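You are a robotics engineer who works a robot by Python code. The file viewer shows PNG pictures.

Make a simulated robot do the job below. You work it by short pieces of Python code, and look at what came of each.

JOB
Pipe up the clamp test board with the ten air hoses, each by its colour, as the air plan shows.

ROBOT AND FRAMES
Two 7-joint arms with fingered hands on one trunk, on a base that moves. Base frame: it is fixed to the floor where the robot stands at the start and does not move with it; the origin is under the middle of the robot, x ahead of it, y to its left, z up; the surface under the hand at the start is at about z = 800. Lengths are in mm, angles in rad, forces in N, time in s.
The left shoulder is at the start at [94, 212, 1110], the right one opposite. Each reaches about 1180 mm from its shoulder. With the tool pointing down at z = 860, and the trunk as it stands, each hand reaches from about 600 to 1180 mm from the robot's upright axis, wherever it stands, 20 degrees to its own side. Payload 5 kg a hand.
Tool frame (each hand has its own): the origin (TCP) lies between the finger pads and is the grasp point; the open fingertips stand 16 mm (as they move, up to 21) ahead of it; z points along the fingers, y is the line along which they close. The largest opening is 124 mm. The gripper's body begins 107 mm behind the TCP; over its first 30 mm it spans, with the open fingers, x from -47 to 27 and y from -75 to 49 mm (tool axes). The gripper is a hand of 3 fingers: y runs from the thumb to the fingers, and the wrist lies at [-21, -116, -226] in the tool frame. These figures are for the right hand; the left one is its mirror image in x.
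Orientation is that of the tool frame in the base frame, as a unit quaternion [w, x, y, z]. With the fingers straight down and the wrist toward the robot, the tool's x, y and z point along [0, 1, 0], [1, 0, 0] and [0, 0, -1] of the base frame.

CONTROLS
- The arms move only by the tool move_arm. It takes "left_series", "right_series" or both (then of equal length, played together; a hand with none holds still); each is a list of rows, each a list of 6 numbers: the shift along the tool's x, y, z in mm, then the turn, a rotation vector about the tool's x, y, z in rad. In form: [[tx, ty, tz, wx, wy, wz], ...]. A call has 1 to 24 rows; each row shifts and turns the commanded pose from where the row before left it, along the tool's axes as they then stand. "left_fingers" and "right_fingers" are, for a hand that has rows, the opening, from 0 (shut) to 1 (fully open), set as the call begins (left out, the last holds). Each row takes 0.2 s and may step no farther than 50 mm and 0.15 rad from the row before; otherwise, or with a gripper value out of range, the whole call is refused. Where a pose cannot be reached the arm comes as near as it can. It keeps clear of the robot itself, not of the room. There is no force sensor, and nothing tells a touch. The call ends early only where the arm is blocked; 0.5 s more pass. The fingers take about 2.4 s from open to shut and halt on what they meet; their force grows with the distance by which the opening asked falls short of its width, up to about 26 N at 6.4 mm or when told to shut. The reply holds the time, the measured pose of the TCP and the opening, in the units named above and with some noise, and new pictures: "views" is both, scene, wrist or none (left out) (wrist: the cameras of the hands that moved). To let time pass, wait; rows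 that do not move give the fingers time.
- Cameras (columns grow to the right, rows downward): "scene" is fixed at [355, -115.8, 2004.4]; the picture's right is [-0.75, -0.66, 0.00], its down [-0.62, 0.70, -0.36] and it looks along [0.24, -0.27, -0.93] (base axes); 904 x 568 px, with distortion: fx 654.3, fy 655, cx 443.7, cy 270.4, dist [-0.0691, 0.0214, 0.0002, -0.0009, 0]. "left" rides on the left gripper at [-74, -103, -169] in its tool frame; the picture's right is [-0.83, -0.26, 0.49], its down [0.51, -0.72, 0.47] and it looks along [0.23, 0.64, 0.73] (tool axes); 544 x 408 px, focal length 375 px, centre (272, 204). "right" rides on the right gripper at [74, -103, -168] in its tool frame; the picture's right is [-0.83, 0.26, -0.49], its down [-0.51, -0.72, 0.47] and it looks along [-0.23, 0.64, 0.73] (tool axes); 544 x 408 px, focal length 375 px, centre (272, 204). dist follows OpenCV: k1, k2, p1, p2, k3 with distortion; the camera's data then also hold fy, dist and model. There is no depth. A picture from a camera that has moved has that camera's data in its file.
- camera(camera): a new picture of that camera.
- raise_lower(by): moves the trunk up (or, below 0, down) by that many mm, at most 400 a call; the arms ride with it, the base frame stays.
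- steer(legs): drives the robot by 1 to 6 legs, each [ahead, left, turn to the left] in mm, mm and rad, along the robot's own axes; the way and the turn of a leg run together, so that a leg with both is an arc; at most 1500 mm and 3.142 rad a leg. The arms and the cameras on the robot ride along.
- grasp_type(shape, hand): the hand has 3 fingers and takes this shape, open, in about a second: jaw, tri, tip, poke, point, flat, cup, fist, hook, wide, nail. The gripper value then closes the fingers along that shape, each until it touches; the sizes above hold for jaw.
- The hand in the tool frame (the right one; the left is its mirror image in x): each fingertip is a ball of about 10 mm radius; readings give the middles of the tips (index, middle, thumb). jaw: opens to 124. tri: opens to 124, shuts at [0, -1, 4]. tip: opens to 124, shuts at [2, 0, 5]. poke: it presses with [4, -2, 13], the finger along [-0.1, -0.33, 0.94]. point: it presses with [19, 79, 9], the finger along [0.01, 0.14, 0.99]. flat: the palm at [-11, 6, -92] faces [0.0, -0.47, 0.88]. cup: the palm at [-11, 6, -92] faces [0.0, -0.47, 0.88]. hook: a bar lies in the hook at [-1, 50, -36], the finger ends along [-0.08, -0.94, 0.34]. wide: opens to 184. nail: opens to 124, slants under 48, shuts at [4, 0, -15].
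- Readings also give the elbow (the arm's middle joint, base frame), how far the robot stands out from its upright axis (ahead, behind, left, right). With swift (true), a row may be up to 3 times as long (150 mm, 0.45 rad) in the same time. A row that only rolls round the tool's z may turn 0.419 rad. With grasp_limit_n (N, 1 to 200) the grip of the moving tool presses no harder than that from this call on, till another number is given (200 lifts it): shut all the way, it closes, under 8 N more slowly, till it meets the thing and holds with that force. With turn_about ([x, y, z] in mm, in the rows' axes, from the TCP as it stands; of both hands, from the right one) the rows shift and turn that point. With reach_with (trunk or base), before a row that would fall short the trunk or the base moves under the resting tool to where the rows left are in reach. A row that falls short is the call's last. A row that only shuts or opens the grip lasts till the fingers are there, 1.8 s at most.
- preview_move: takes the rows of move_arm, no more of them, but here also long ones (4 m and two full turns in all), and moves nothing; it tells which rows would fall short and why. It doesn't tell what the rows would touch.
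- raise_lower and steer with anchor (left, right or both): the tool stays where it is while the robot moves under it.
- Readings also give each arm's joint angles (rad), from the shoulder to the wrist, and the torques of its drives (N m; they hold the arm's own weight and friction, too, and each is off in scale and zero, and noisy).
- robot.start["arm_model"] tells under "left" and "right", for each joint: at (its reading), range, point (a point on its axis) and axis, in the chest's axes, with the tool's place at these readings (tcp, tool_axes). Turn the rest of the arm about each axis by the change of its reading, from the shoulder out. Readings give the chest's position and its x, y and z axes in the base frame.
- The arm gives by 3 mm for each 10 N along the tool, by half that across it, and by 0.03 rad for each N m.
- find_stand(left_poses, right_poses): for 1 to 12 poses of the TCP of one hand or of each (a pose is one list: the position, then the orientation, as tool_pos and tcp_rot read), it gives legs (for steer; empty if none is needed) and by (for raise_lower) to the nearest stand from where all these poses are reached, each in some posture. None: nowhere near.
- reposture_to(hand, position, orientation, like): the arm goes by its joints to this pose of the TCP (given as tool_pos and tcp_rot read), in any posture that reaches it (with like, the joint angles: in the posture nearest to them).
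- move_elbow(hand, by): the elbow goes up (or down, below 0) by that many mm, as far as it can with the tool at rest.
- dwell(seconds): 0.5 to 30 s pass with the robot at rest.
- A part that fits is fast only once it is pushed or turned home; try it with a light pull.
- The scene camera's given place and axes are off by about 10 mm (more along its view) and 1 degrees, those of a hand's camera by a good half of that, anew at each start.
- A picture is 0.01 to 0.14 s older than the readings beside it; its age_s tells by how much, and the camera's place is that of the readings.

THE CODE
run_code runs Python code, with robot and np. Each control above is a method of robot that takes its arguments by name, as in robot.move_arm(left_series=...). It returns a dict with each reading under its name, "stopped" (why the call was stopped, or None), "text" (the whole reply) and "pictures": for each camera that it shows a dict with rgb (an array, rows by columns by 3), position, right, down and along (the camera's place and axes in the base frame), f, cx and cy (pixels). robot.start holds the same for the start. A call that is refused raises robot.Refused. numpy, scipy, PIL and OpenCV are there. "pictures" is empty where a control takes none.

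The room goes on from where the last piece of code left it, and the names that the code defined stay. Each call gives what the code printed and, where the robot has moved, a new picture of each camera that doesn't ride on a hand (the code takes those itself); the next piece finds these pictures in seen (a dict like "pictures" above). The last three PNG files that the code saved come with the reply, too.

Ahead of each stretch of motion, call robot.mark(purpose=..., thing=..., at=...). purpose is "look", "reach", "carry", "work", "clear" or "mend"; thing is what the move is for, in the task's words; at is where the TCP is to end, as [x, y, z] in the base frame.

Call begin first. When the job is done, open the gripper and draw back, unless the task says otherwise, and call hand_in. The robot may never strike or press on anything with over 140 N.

Request:
begin()

```text
The code runs in /workdir/runs/start0.
time: 0.0
left_tool_pos: [600.2, -8.7, 1188.1]
left_tcp_rot: [0.0, 0.706, 0.708, 0.0]
left_opening: 123.6
left_shape: jaw
left_fingertips: [[-8.5, 70.9, 4.2], [16.5, 71.9, 4.8], [-0.5, -72.1, 1.8]]
left_joint angles: [2.381, 0.483, -1.047, 2.066, 1.344, -2.011, 1.428]
left_joint torques: [34.28, 3.26, 16.2, -6.25, -1.15, 0.08, -0.15]
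left_elbow: [520.8, 409.0, 1215.1]
right_tool_pos: [493.4, -570.7, 1196.4]
right_tcp_rot: [0.0, 0.707, 0.707, 0.001]
right_opening: 123.5
right_shape: jaw
right_fingertips: [[8.9, 70.9, 3.8], [-16.4, 72.1, 5.1], [0.0, -72.3, 1.8]]
right_joint angles: [0.632, 1.442, 0.88, 1.977, 1.573, -1.843, 0.318]
right_joint torques: [16.56, 38.86, 16.13, -4.64, -0.79, 1.12, -0.01]
right_elbow: [117.3, -689.1, 1075.1]
trunk travel left (down, up): [-300.0, 263.0]
robot x, y, heading: [-1.2, -0.7, 0.004]
stands out: [697.0, 294.0, 495.0, 766.0]
chest position: [77.2, 1.1, 1121.7]
chest axes: [[0.8194, 0.0, -0.5732], [0.0, 1.0, 0.0], [0.5732, 0.0, 0.8194]]
at 0 s; pictures: scene
```

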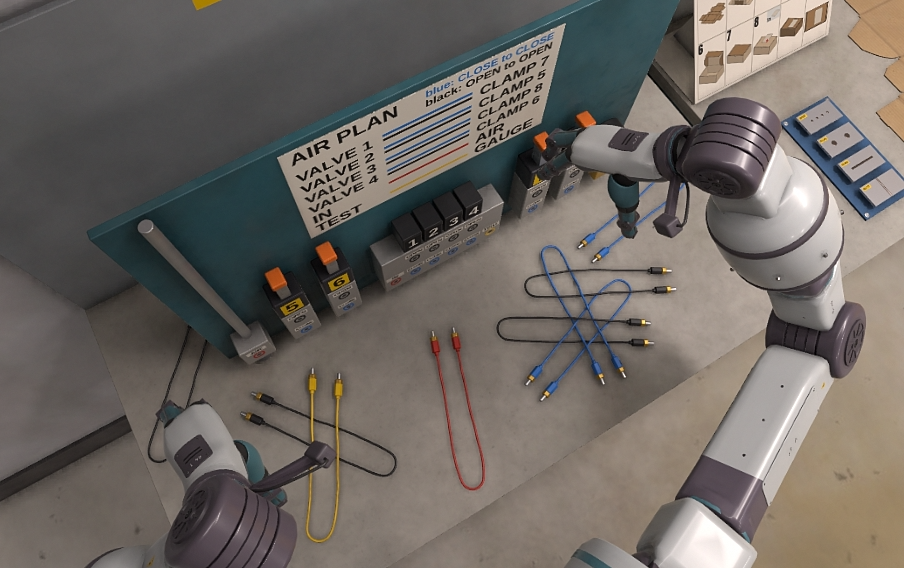

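```python
import numpy as np, cv2
from PIL import Image
print(robot.start.keys())
for k,v in robot.start.items():
    if k not in('pictures','text'): print(k, v)
P={}
for c in ['scene','left','right']:
    r=robot.camera(camera=c)
    p=r['pictures'][c]; P[c]=p
    print(c,{k:v for k,v in p.items() if k!='rgb'})
Image.fromarray(P['scene']['rgb']).resize((1808,1136),Image.LANCZOS).save('scene.png')
Image.fromarray(P['left']['rgb']).resize((1088,816),Image.LANCZOS).save('left.png')
Image.fromarray(P['right']['rgb']).resize((1088,816),Image.LANCZOS).save('right.png')
```

```text
dict_keys(['stopped', 'text', 'time', 'left_tool_pos', 'left_tcp_rot', 'left_opening', 'left_shape', 'left_fingertips', 'left_joint angles', 'left_joint torques', 'left_elbow', 'right_tool_pos', 'right_tcp_rot', 'right_opening', 'right_shape', 'right_fingertips', 'right_joint angles', 'right_joint torques', 'right_elbow', 'trunk travel left (down, up)', 'robot x, y, heading', 'stands out', 'chest position', 'chest axes', 'pictures', 'arm_model'])
stopped None
time 0.0
left_tool_pos [600.2, -8.7, 1188.1]
left_tcp_rot [0.0, 0.706, 0.708, 0.0]
left_opening 123.6
left_shape jaw
left_fingertips [[-8.5, 70.9, 4.2], [16.5, 71.9, 4.8], [-0.5, -72.1, 1.8]]
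left_joint angles [2.381, 0.483, -1.047, 2.066, 1.344, -2.011, 1.428]
left_joint torques [34.28, 3.26, 16.2, -6.25, -1.15, 0.08, -0.15]
left_elbow [520.8, 409.0, 1215.1]
right_tool_pos [493.4, -570.7, 1196.4]
right_tcp_rot [0.0, 0.707, 0.707, 0.001]
right_opening 123.5
right_shape jaw
right_fingertips [[8.9, 70.9, 3.8], [-16.4, 72.1, 5.1], [0.0, -72.3, 1.8]]
right_joint angles [0.632, 1.442, 0.88, 1.977, 1.573, -1.843, 0.318]
right_joint torques [16.56, 38.86, 16.13, -4.64, -0.79, 1.12, -0.01]
right_elbow [117.3, -689.1, 1075.1]
trunk travel left (down, up) [-300.0, 263.0]
robot x, y, heading [-1.2, -0.7, 0.004]
stands out [697.0, 294.0, 495.0, 766.0]
chest position [77.2, 1.1, 1121.7]
chest axes [[0.8194, 0.0, -0.5732], [0.0, 1.0, 0.0], [0.5732, 0.0, 0.8194]]
arm_model {'left': {'at': [2.38045, 0.48381, -1.04737, 2.06577, 1.3439, -2.0101, 1.4275], 'range': [[-1.15192, 2.96706], [-0.40143, 2.56563], [-2.56563, 2.56563], [0.03491, 2.51327], [-2.86234, 2.86234], [-2.00713, 2.00713], [-3.00197, 3.00197]], 'point': [[20.0, 127.9, 0.0], [20.0, 211.7, 0.0], [107.6, 278.5, 92.0], [309.1, 406.7, 329.5], [275.5, 281.7, 396.7], [166.1, 12.8, 473.5], [218.4, 12.8, 456.4]], 'axis': [[0.0, -1.0, 0.0], [-0.7241, 0.0, 0.6897], [-0.6106, -0.4651, -0.641], [0.7875, -0.4425, -0.429], [0.3641, 0.8956, -0.2555], [-0.3074, -0.1434, -0.9407], [-0.9505, 0.0001, 0.3106]], 'slides': [False, False, False, False, False, False, False], 'tcp': [390.1, -8.6, 354.8], 'tool_axes': [[-0.0001, 1.0, -0.0007], [0.8201, 0.0005, 0.5722], [0.5722, -0.0005, -0.8201]]}, 'right': {'at': [0.63181, 1.44129, 0.87965, 1.97711, 1.57219, -1.84254, 0.3173], 'range': [[-1.15192, 2.96706], [-0.40143, 2.56563], [-2.56563, 2.56563], [0.03491, 2.51327], [-2.86234, 2.86234], [-2.00713, 2.00713], [-3.00197, 3.00197]], 'point':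 [[20.0, -128.0, 0.0], [20.0, -211.7, 0.0], [30.9, -354.1, -15.0], [58.7, -689.7, -14.2], [66.1, -681.4, 131.2], [74.5, -591.1, 417.5], [126.8, -591.1, 400.4]], 'axis': [[0.0, -1.0, 0.0], [-0.807, 0.0, -0.5906], [0.0763, -0.9916, -0.1042], [-0.9951, -0.0823, 0.055], [0.0279, 0.3005, 0.9534], [0.0964, -0.9501, 0.2967], [0.9509, -0.0001, -0.3094]], 'slides': [False, False, False, False, False, False, False], 'tcp': [298.6, -569.8, 299.1], 'tool_axes': [[0.0002, 1.0, 0.0], [0.8194, -0.0001, 0.5733], [0.5733, -0.0001, -0.8194]]}}
scene {'position': array([ 355. , -115.8, 2004.4]), 'right': array([-0.7503, -0.6611,  0.    ]), 'down': array([-0.6172,  0.7004, -0.3585]), 'along': array([ 0.237 , -0.269 , -0.9335]), 'f': 654.3, 'cx': 443.7, 'cy': 270.4, 'fy': 655.0, 'dist': array([-0.0691,  0.0214,  0.0002, -0.0009,  0.    ]), 'model': 'radial', 'age_s': 0.087}
left {'position': array([ 498.9,  -83. , 1357.8]), 'right': array([-0.2617, -0.8309, -0.491 ]), 'down': array([-0.7225,  0.506 , -0.4713]), 'along': array([ 0.64  ,  0.2313, -0.7327]), 'f': 375.1, 'cx': 272.0, 'cy': 204.0, 'age_s': 0.024}
right {'position': array([ 392.8, -495.1, 1363.9]), 'right': array([ 0.2618, -0.8298,  0.4929]), 'down': array([-0.7222, -0.5072, -0.4703]), 'along': array([ 0.6402, -0.2328, -0.732 ]), 'f': 375.1, 'cx': 272.0, 'cy': 204.0, 'age_s': 0.02}
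at 0 s; pictures: scene.png, left.png, right.png
```

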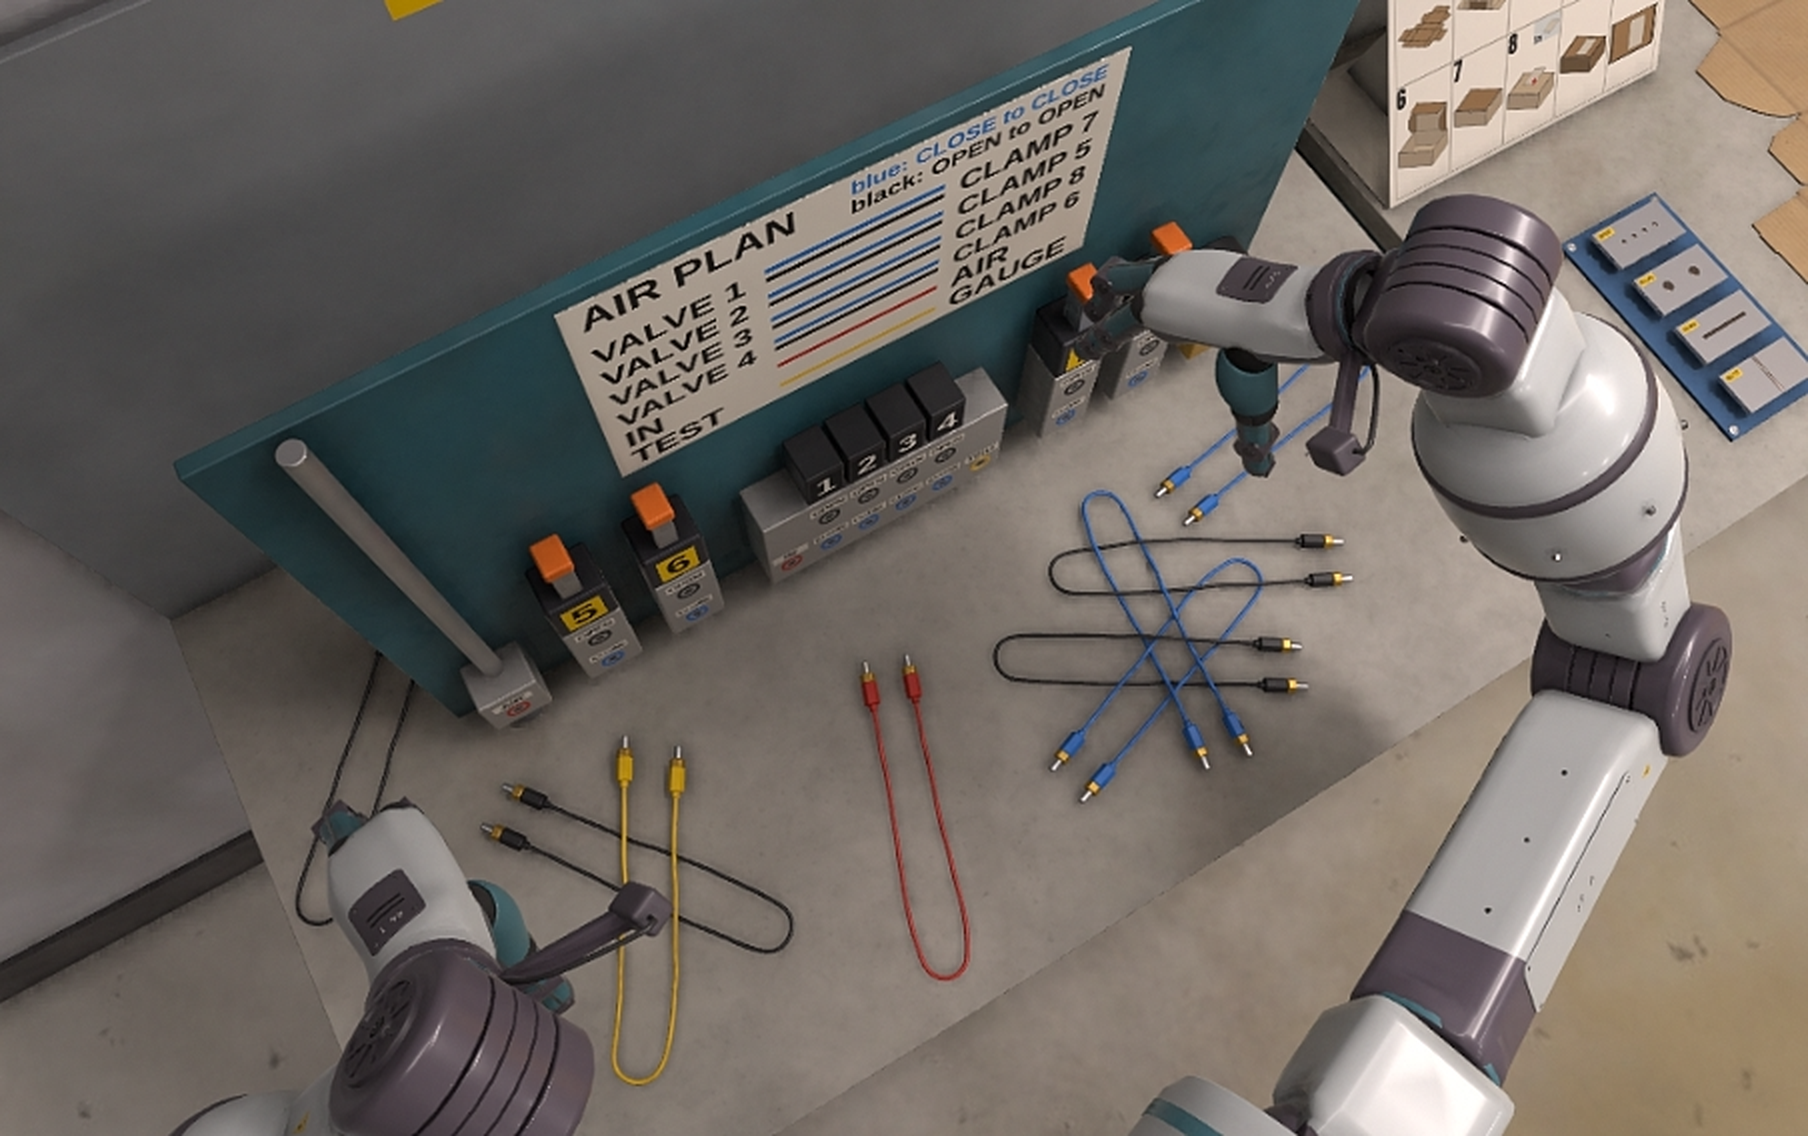

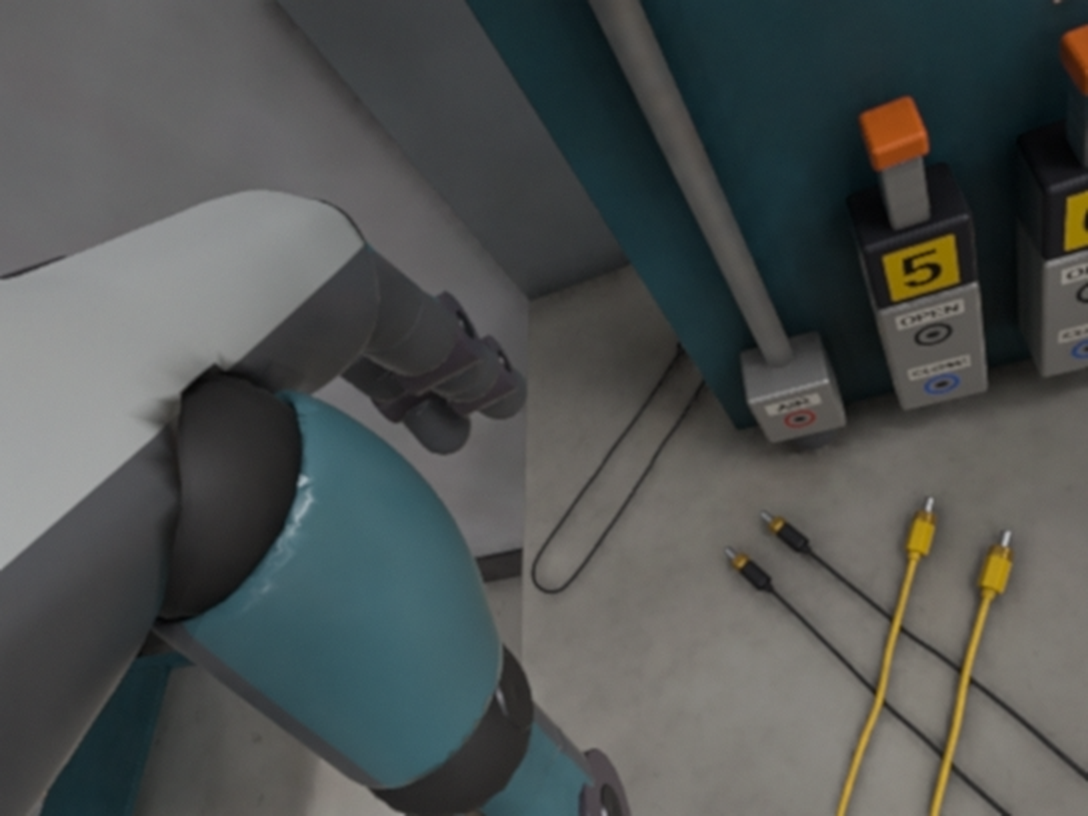

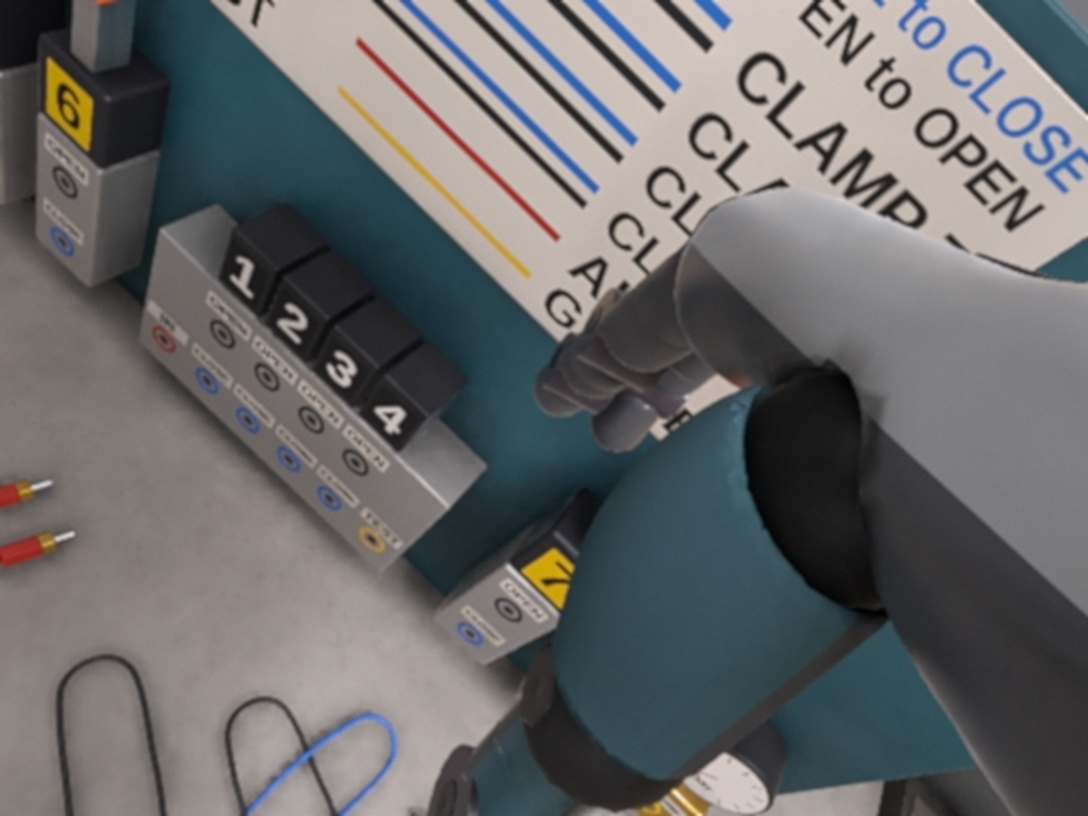

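```python
from scipy.spatial.transform import Rotation as Rot
np.set_printoptions(precision=1,suppress=True,linewidth=160)
def camR(p): 
    R=np.stack([p['right'],p['down'],p['along']],1)
    u,s,vt=np.linalg.svd(R); return u@vt
def K(p): return np.array([[p['f'],0,p['cx']],[0,p.get('fy',p['f']),p['cy']],[0,0,1.]])
def ray(p,u,v):
    d=p.get('dist',np.zeros(5))
    x=cv2.undistortPoints(np.array([[[u,v]]],float),K(p),np.array(d,float)).ravel()
    r=camR(p)@np.array([x[0],x[1],1.]); return np.array(p['position'],float),r/np.linalg.norm(r)
def onz(p,u,v,z):
    o,r=ray(p,u,v); return o+r*(z-o[2])/r[2]
def proj(p,X):
    X=np.atleast_2d(np.array(X,float))
    Xc=(X-p['position'])@camR(p)
    uv,_=cv2.projectPoints(Xc,np.zeros(3),np.zeros(3),K(p),np.array(p.get('dist',np.zeros(5)),float))
    return uv.reshape(-1,2)
def tri(obs):
    A=np.zeros((3,3));b=np.zeros(3);rs=[]
    for p,u,v in obs:
        o,r=ray(p,u,v);M=np.eye(3)-np.outer(r,r);A+=M;b+=M@o;rs.append((o,M))
    X=np.linalg.solve(A,b)
    return X,[round(float(np.linalg.norm(M@(X-o))),1) for o,M in rs]
def crop(p,x0,y0,x1,y1,s,name,grid=10):
    im=Image.fromarray(p['rgb']).crop((x0,y0,x1,y1)).resize(((x1-x0)*s,(y1-y0)*s),Image.BICUBIC)
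    a=np.array(im).copy()
    if grid:
        for x in range((x0+grid-1)//grid*grid,x1,grid):
            X=int((x-x0+0.5)*s); cv2.line(a,(X,0),(X,8),(255,255,0),1)
            if x%(2*grid)==0: cv2.putText(a,str(x),(X-12,22),0,0.45,(255,255,0),1)
        for y in range((y0+grid-1)//grid*grid,y1,grid):
            Y=int((y-y0+0.5)*s); cv2.line(a,(0,Y),(8,Y),(255,255,0),1)
            if y%(2*grid)==0: cv2.putText(a,str(y),(10,Y+4),0,0.45,(255,255,0),1)
    if name: Image.fromarray(a).save(name)
    return a
S=P['scene'];L=P['left'];Rr=P['right']
def h(x): return (x+0.5)/2-0.5
T={'AIR':[(S,517,710),(L,800,419)],'5O':[(S,600,637),(L,934,335)],'5C':[(S,613,657),(L,941,384)],
'6O':[(S,688,590),(Rr,65,182)],'6C':[(S,698,612),(Rr,62,241)],'IN':[(S,792,564),(Rr,164,339)],
'1O':[(S,829,517),(Rr,222,333)],'1C':[(S,831,541),(Rr,207,380)],'4O':[(S,945,454),(Rr,355,461)],'4C':[(S,942,482),(Rr,329,498)],'TEST':[(S,980,463),(Rr,371,539)],
'7O':[(S,1075,385),(Rr,508,609)],'7C':[(S,1066,416),(Rr,470,633)],
'ytip1':[(S,625,737),(L,931,498)],'ytip2':[(S,679,746),(L,1008,532)],'ktip':[(S,503,787),(L,762,513)],'rtip1':[(S,866,661),(Rr,51,483)],'rtip2':[(S,907,654),(Rr,74,534)]}
for k,v in T.items(): print(k,*tri([(p,h(a),h(b)) for p,a,b in v]))
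# top-down rectified
xs=np.arange(1200,200,-1.);ys=np.arange(400,-1100,-1.)
G=np.array([[x,y,805] for x in xs for y in ys])
uv=proj(S,G).reshape(len(xs),len(ys),2).astype(np.float32)
top=cv2.remap(S['rgb'],uv[...,0],uv[...,1],cv2.INTER_CUBIC)
for x in range(200,1201,100):
    cv2.line(top,(0,1200-x),(1500,1200-x),(255,255,0),1);cv2.putText(top,str(x),(2,1200-x-2),0,0.5,(255,255,0),1)
for y in range(-1100,401,100):
    cv2.line(top,(400-y,0),(400-y,1000),(255,255,0),1);cv2.putText(top,str(y),(400-y+2,12),0,0.5,(255,255,0),1)
Image.fromarray(top).save('top.png')
crop(S,220,110,620,380,4,'c1.png')
```

```text
AIR [ 773.8 -105.   897.3] [0.7, 0.7]
5O [ 751.2 -194.1  942.9] [1.5, 1.5]
5C [ 750.5 -192.6  887.1] [2.1, 2.1]
6O [ 728.9 -276.9  925. ] [1.0, 1.0]
6C [ 727.9 -276.8  865.6] [0.9, 0.9]
IN [ 697.4 -369.4  864.1] [1.2, 1.2]
1O [ 683.7 -409.5  927.9] [1.1, 1.1]
1C [ 684.9 -409.6  865.5] [0.8, 0.8]
4O [ 644.9 -522.6  933.5] [1.4, 1.4]
4C [ 646.  -523.2  869.1] [1.9, 1.9]
TEST [ 631.5 -561.8  871.6] [2.6, 2.6]
7O [ 596.9 -648.4  947.7] [1.5, 1.5]
7C [ 598.4 -650.1  883.3] [2.9, 2.9]
ytip1 [ 702.  -150.6  849.8] [1.6, 1.6]
ytip2 [ 666.1 -177.9  831.8] [2.7, 2.7]
ktip [752.4 -48.4 843.3] [1.3, 1.3]
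rtip1 [ 597.5 -359.   793. ] [0.4, 0.4]
rtip2 [ 573.6 -391.   790.6] [1.0, 1.0]
at 0 s; pictures: top.png, c1.png
```

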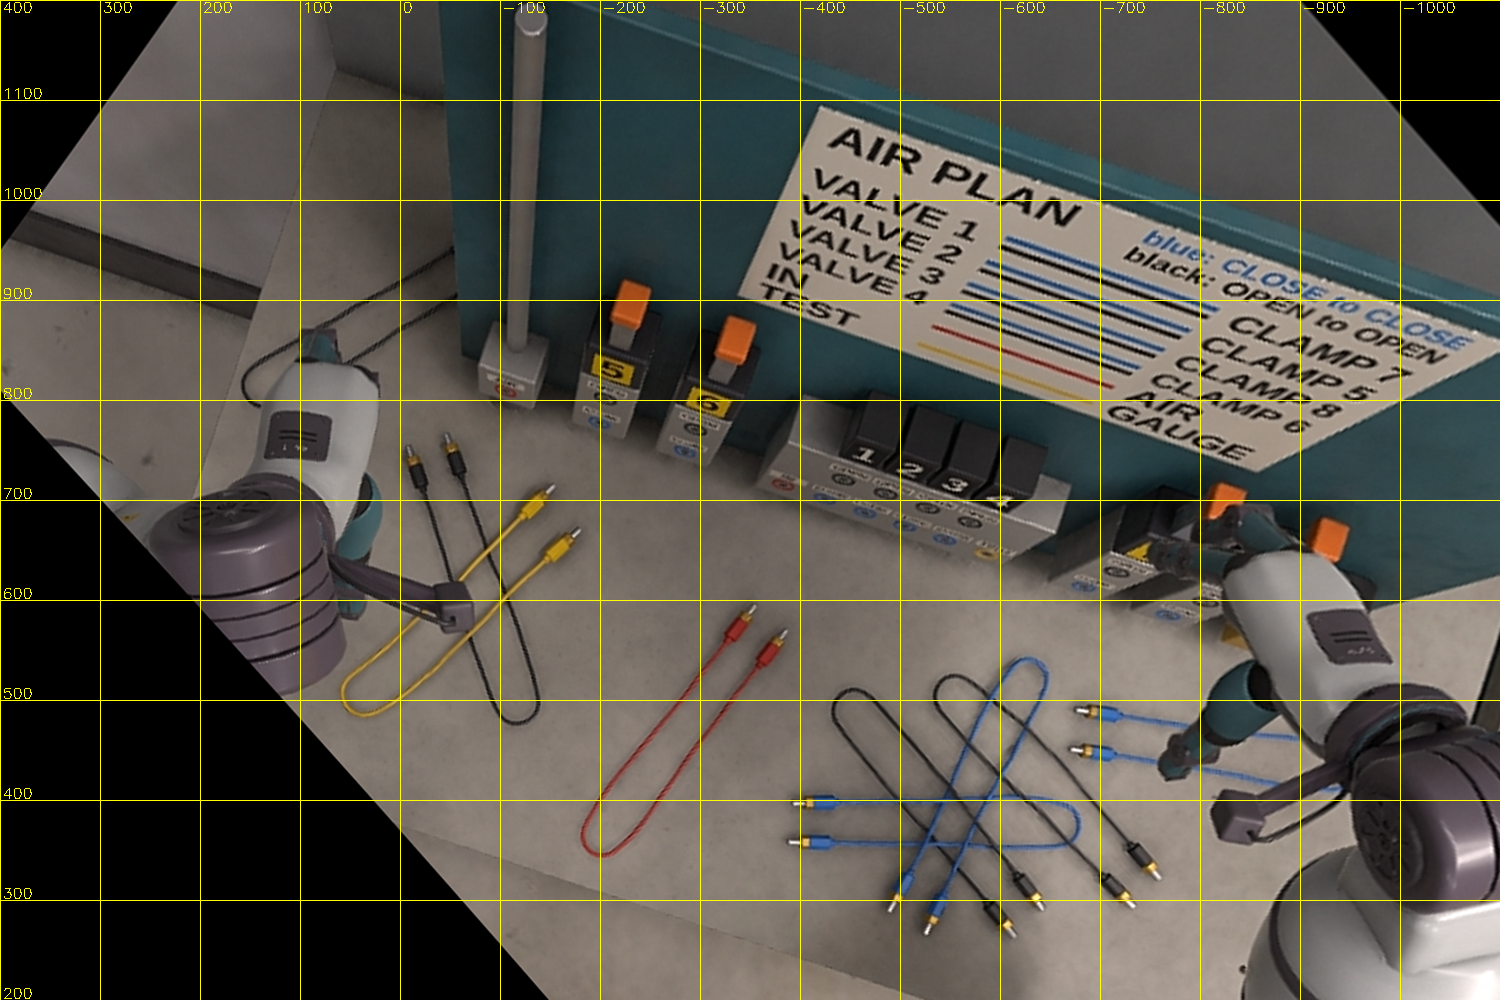

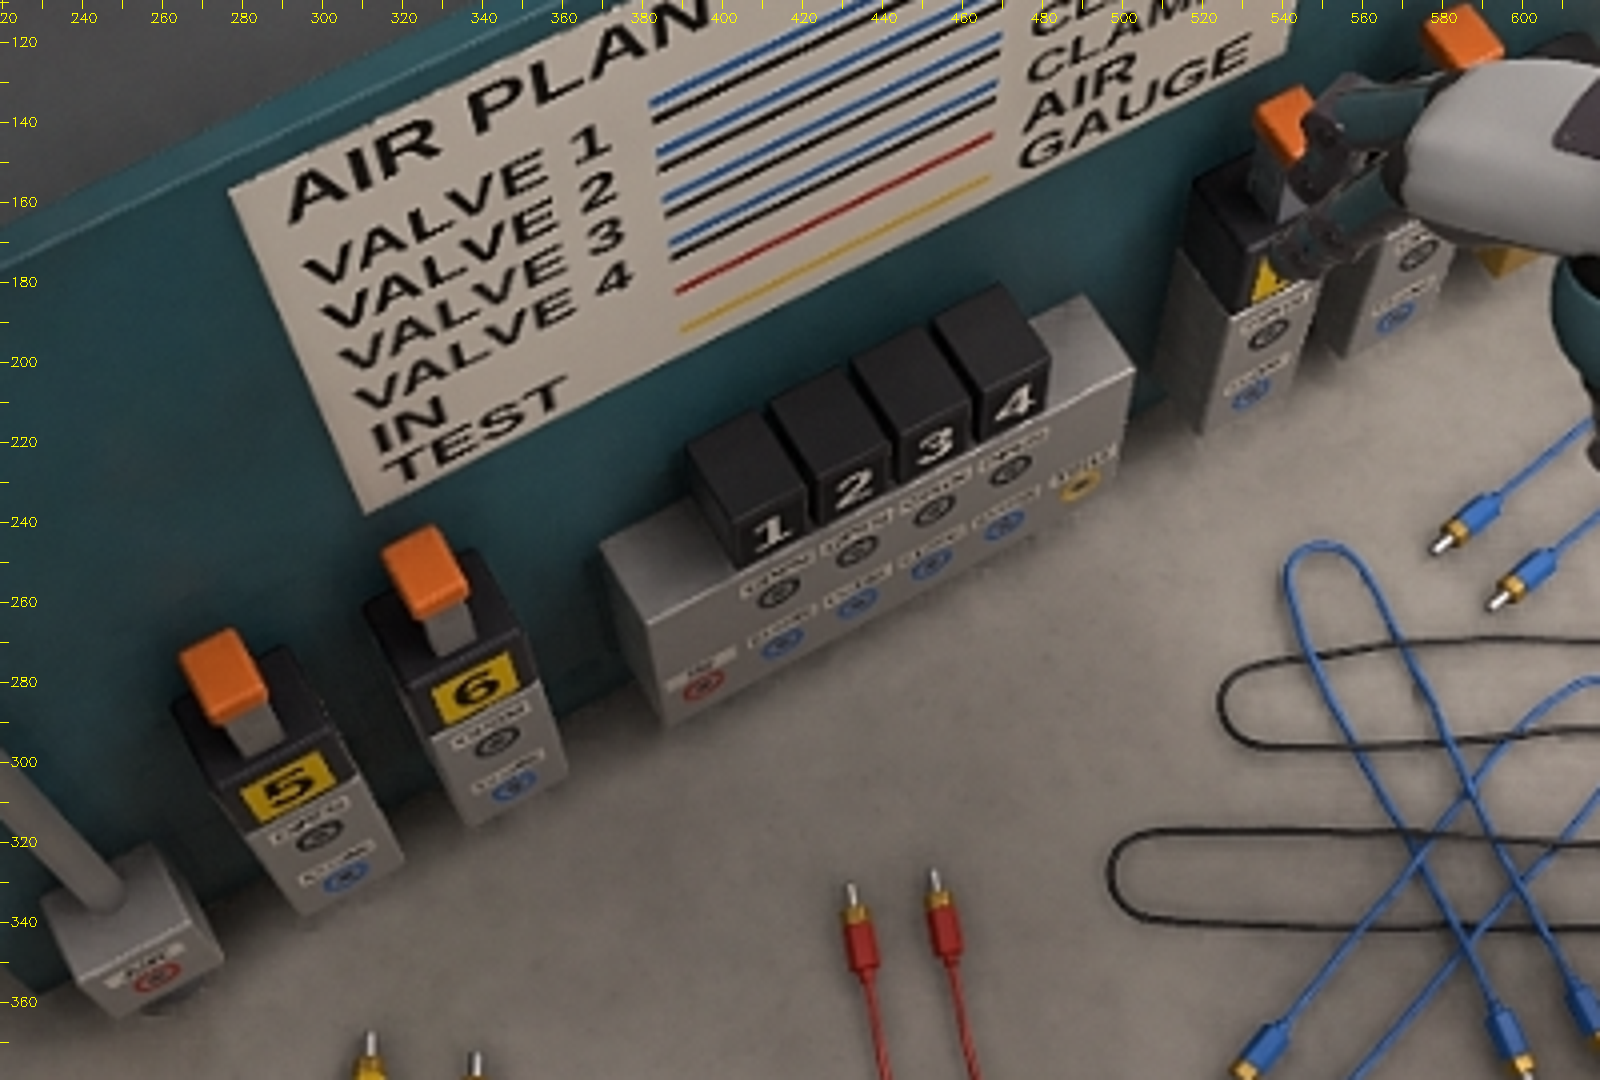

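```python
def avg(c,n=6):
    ps=[];rs=[]
    for i in range(n):
        r=robot.camera(camera=c); ps.append(r['pictures'][c]); rs.append(r)
    p=dict(ps[0])
    p['rgb']=np.clip(np.mean([q['rgb'].astype(float) for q in ps],0)+0.5,0,255).astype(np.uint8)
    for k in ['position','right','down','along']: p[k]=np.mean([q[k] for q in ps],0)
    p['all']=ps;p['rs']=rs
    return p
S0=avg('scene');L0=avg('left');R0=avg('right')
np.set_printoptions(precision=4)
for q,r in zip(L0['all'],L0['rs']): print(q['position'],q['along'],r.get('left_tool_pos'),r.get('left_tcp_rot'),r.get('time'))
print(L0['rs'][0].keys()); print(L0['rs'][0]['text'])
np.set_printoptions(precision=1)
crop(S0,485,215,700,415,6,'c1.png')
crop(L0,350,160,530,320,7,'c2.png')
crop(R0,0,130,220,300,6,'c3.png')
```

```text
[ 498.9  -83.  1357.8] [ 0.64    0.2313 -0.7327] None None None
[ 498.9  -83.  1357.8] [ 0.64    0.2313 -0.7327] None None None
[ 498.9  -83.  1357.8] [ 0.64    0.2313 -0.7327] None None None
[ 498.9  -83.  1357.8] [ 0.64    0.2313 -0.7327] None None None
[ 498.9  -83.  1357.8] [ 0.64    0.2313 -0.7327] None None None
[ 498.9  -83.  1357.8] [ 0.64    0.2313 -0.7327] None None None
dict_keys(['stopped', 'text', 'taken', 'pictures'])
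taken
at 0 s; pictures: c1.png, c2.png, c3.png
```

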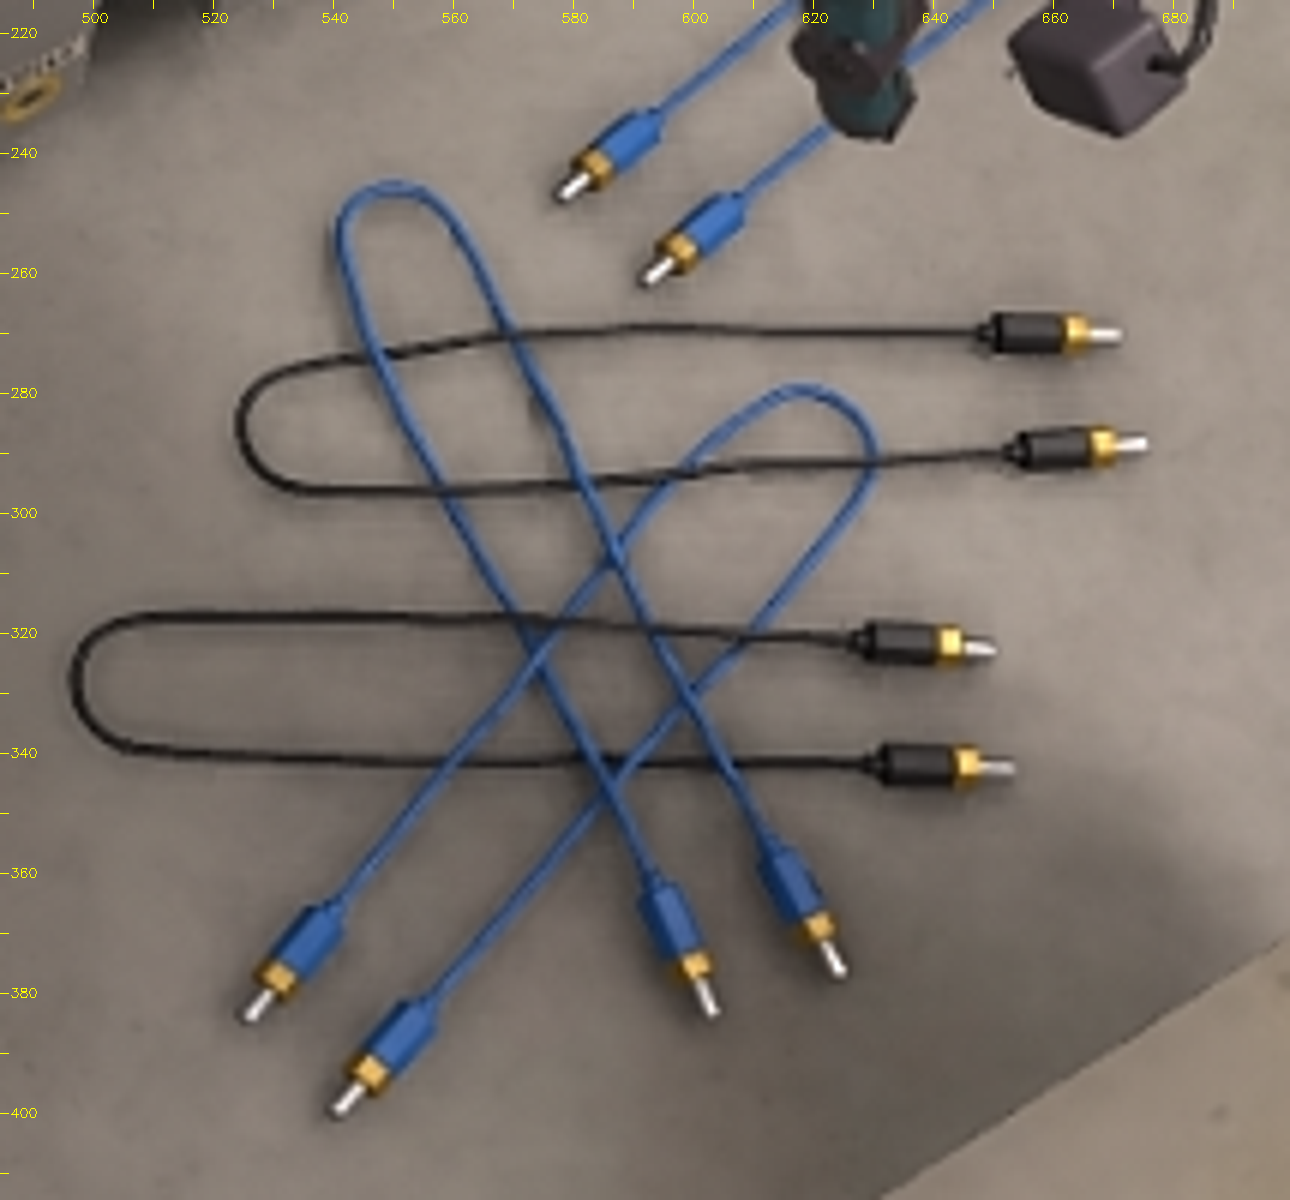

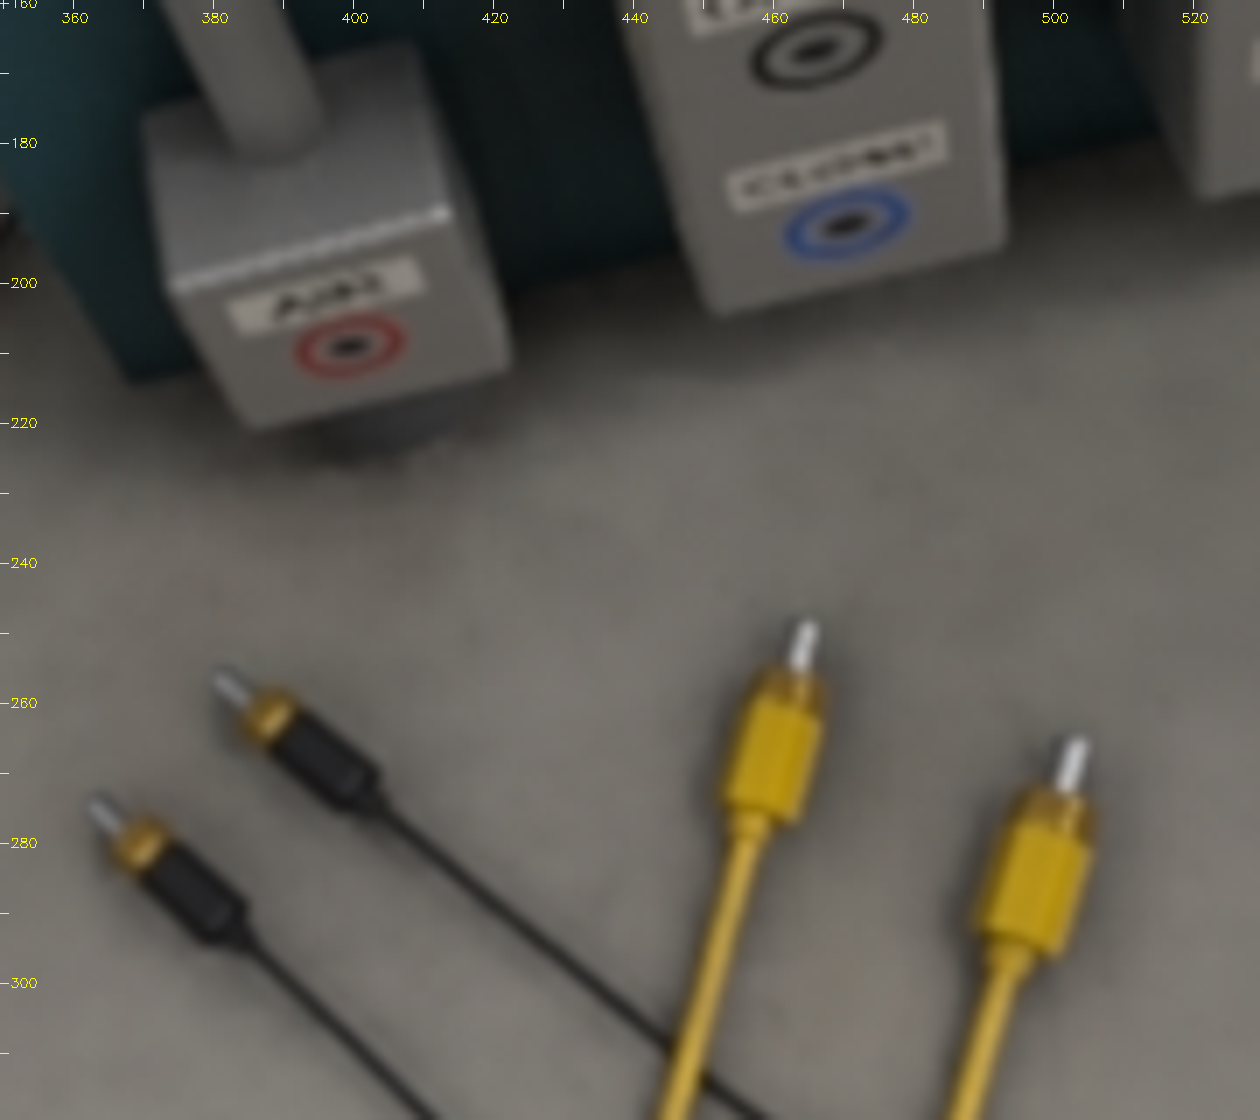

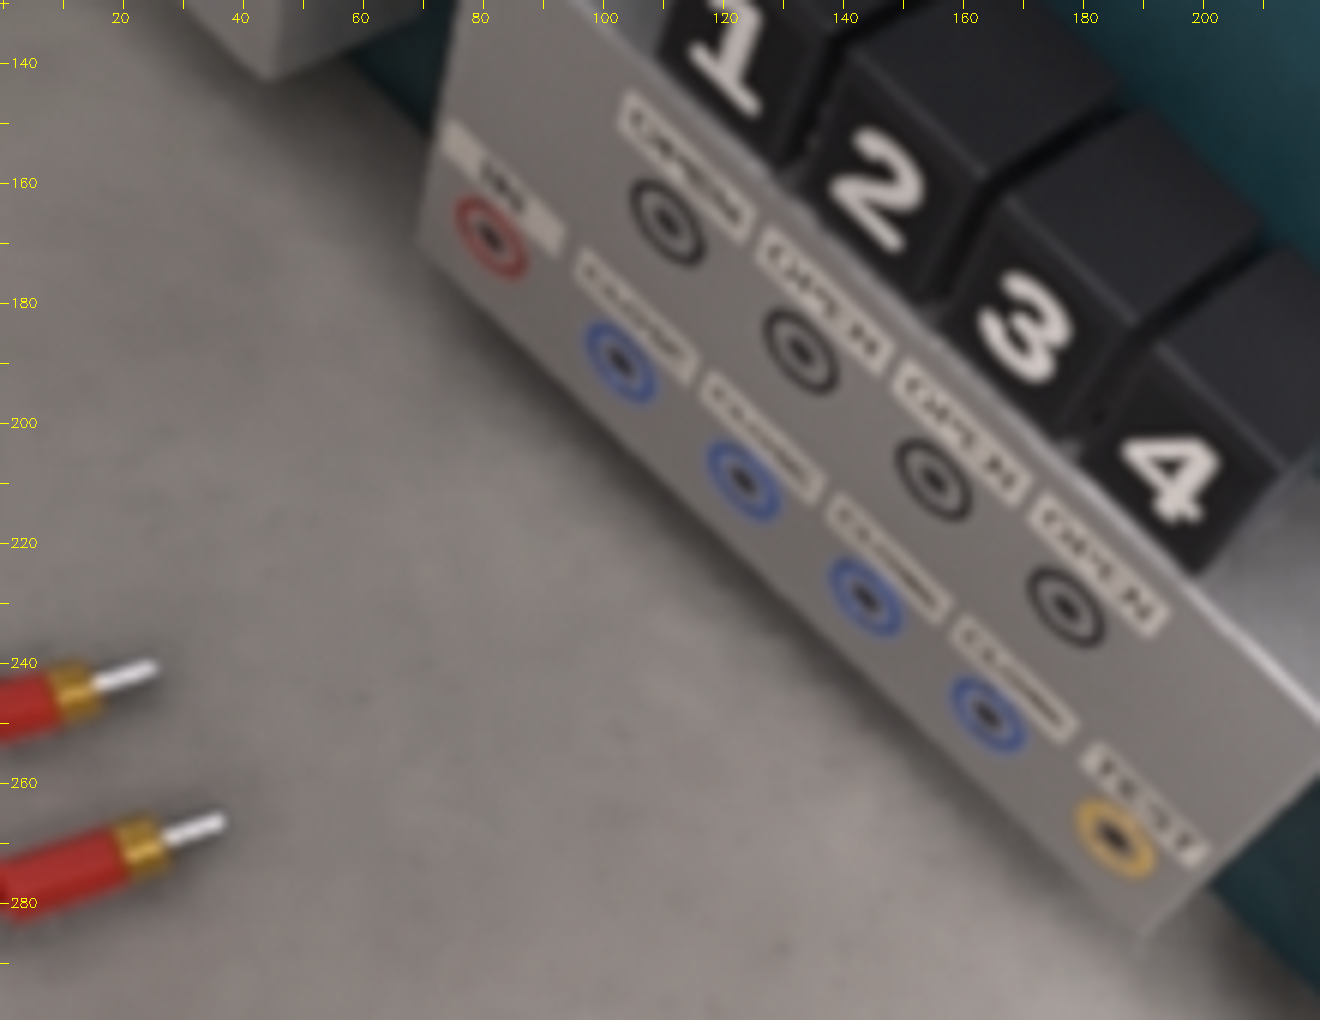

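```python
from scipy.optimize import least_squares
AM=robot.start['arm_model']
def rotv(a,t):
    a=np.array(a,float);a/=np.linalg.norm(a)
    Kx=np.array([[0,-a[2],a[1]],[a[2],0,-a[0]],[-a[1],a[0],0]])
    return np.eye(3)+np.sin(t)*Kx+(1-np.cos(t))*Kx@Kx
ARM={}
for hnd in('left','right'):
    m=AM[hnd];ax=np.array(m['axis']);ax/=np.linalg.norm(ax,axis=1)[:,None]
    Rt=np.array(m['tool_axes']).T;u,s,vt=np.linalg.svd(Rt)
    ARM[hnd]=dict(at=np.array(m['at']),rng=np.array(m['range']),pt=np.array(m['point']),ax=ax,tcp=np.array(m['tcp']),Rt=u@vt,
       Kx=[np.array([[0,-a[2],a[1]],[a[2],0,-a[0]],[-a[1],a[0],0]]) for a in ax])
    ARM[hnd]['K2']=[k@k for k in ARM[hnd]['Kx']]
I3=np.eye(3)
def fk(hnd,q,ch):
    m=ARM[hnd];R=ch[1].copy();t=ch[0].copy();pts=np.zeros((7,3));axs=np.zeros((7,3))
    d=q-m['at'];sn=np.sin(d);cs=np.cos(d)
    for i in range(7):
        pts[i]=R@m['pt'][i]+t;axs[i]=R@m['ax'][i]
        R=R@(I3+sn[i]*m['Kx'][i]+(1-cs[i])*m['K2'][i]);t=pts[i]-R@m['pt'][i]
    return R@m['tcp']+t,R@m['Rt'],pts,axs
def logR(R):
    v=np.array([R[2,1]-R[1,2],R[0,2]-R[2,0],R[1,0]-R[0,1]])/2;s=np.linalg.norm(v);c=(np.trace(R)-1)/2
    if s<1e-9: return v if c>0 else Rot.from_matrix(R).as_rotvec()
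    return v/s*np.arctan2(s,c)
def ik(hnd,p,R,q0,ch,it=60,center=0.3):
    m=ARM[hnd];lo,hi=m['rng'].T;q=np.array(q0,float);mid=(lo+hi)/2;half=(hi-lo)/2
    for k in range(it):
        pp,RR,pts,axs=fk(hnd,q,ch)
        e=np.r_[(p-pp)/300,logR(R@RR.T)]
        J=np.r_[np.cross(axs,pp-pts).T/300,axs.T]
        Ji=J.T@np.linalg.inv(J@J.T+1e-3*np.eye(6))
        z=(q-mid)/half
        g=-center*z**5*(1 if k<it-8 else 0)
        dq=Ji@e+(np.eye(7)-Ji@J)@g
        n=np.abs(dq).max()
        if n>0.4:dq*=0.4/n
        q=np.clip(q+dq,lo,hi)
        if n<1e-4:break
    pp,RR,pts,axs=fk(hnd,q,ch)
    err=np.linalg.norm(p-pp)+300*np.linalg.norm(logR(R@RR.T))
    return q,err,np.minimum(q-lo,hi-q).min(),pts
CH0=(np.array(robot.start['chest position']),np.array(robot.start['chest axes']).T)
def Rz(a): return rotv([0,0,1],a)
def chest_at(x,y,th): return (np.array([x,y,0])+Rz(th)@CH0[0],Rz(th)@CH0[1])
for hnd in ARM:
    p,R,pts,axs=fk(hnd,np.array(robot.start[hnd+'_joint angles']),CH0);print(hnd,p,pts)
TH=np.radians(-18.4);E=np.array([np.cos(TH),np.sin(TH),0]);Lv=np.array([-np.sin(TH),np.cos(TH),0]);Z=np.array([0,0,1.])
def B(e,l,z): return e*E+l*Lv+z*Z
def toB(X): X=np.array(X);return np.stack([X@E,X@Lv,X[...,2]],-1)
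def grasp_R(hnd,opt,head,al):
    # head: world heading of plug; al: tilt from vertical toward plug tip; opt A: camera behind/below, B: camera on the tip side
    d=np.array([np.cos(head),np.sin(head),0]);z=d*np.sin(al)-Z*np.cos(al);f=d*np.cos(al)+Z*np.sin(al)
    s=(1 if hnd=='right' else -1)*(1 if opt=='B' else -1)
    x=s*f;return np.stack([x,np.cross(z,x),z],1)
rng=np.random.default_rng(0)
def best_ik(hnd,p,R,ch,n=8):
    lo,hi=ARM[hnd]['rng'].T;out=[]
    for i in range(n):
        q0=ARM[hnd]['at'] if i==0 else rng.uniform(lo,hi)
        q,err,mg,pts=ik(hnd,p,R,q0,ch)
        if err<3 and pts[3][2]>930: out.append((mg,q,pts))
    out.sort(key=lambda t:-t[0]);return out
import time;t0=time.time()
c=B(0,-232,0);ch=chest_at(c[0],c[1],TH)
np.set_printoptions(precision=2)
for hnd in ARM:
  for opt in 'AB':
    for l in (145,-130,-334,-610):
        o=best_ik(hnd,B(758,l,866),grasp_R(hnd,opt,TH,np.radians(45)),ch)
        print(hnd,opt,l,*( (round(o[0][0],2),o[0][1],toB(o[0][2][3]).round()) if o else ['none']))
print(time.time()-t0)
```

```text
left [ 599.9   -7.7 1189.2] [[  93.6  129.  1110.2]
 [  93.6  212.8 1110.2]
 [ 218.1  279.5 1135.5]
 [ 519.4  407.5 1214.8]
 [ 530.2  282.4 1289.1]
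 [ 484.2   13.6 1414.8]
 [ 517.3   13.6 1370.8]]
right [ 493.1 -568.5 1196. ] [[  93.6 -126.9 1110.2]
 [  93.6 -210.6 1110.2]
 [  93.9 -353.  1091.8]
 [ 117.1 -688.6 1076.8]
 [ 206.5 -680.3 1191.7]
 [ 377.4 -589.8 1421.5]
 [ 410.4 -589.8 1377.5]]
left A 145 0.61 [-0.25  1.87  0.57  1.9  -0.71  0.37  1.2 ] [ 234.  432. 1191.]
left A -130 0.42 [ 1.78  0.97 -1.24  2.09  1.05 -0.74 -0.65] [ 373.  356. 1003.]
left A -334 0.52 [ 1.9   0.57 -1.4   1.99  0.75 -0.89 -0.26] [501. 208. 999.]
left A -610 0.39 [ 1.91 -0.01 -1.42  1.55  0.61 -0.99 -0.16] [556. -58. 989.]
left B 145 0.25 [-0.34  2.32  0.53  2.15 -2.4   1.43  0.18] [ 387.  319. 1282.]
left B -130 0.21 [ 2.49  0.39 -2.14  2.03 -2.14  1.79  0.34] [ 532.  137. 1228.]
left B -334 0.22 [ 2.49 -0.04 -2.1   1.71 -1.9   1.79  0.4 ] [ 554.  -70. 1236.]
left B -610 none
right A 145 none
right A -130 0.52 [ 1.88  0.57 -1.38  1.99  0.75 -0.9  -0.28] [ 499. -671.  993.]
right A -334 0.42 [ 1.78  0.97 -1.25  2.09  1.06 -0.74 -0.65] [ 372. -819. 1005.]
right A -610 0.62 [-0.52  1.79  0.91  1.89  2.2  -0.45 -1.77] [ 222. -903. 1147.]
right B 145 none
right B -130 0.24 [ 2.51 -0.05 -2.13  1.71  1.26 -1.76 -2.73] [ 551. -388. 1245.]
right B -334 0.21 [ 2.49  0.4  -2.14  2.03 -2.15  1.79  0.34] [ 531. -601. 1227.]
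right B -610 0.0 [-0.81  2.06  1.15  2.15  0.57 -1.66  3.  ] [ 348. -848. 1135.]
1.49751615524292
at 0 s; pictures: none, as the robot has not moved
```

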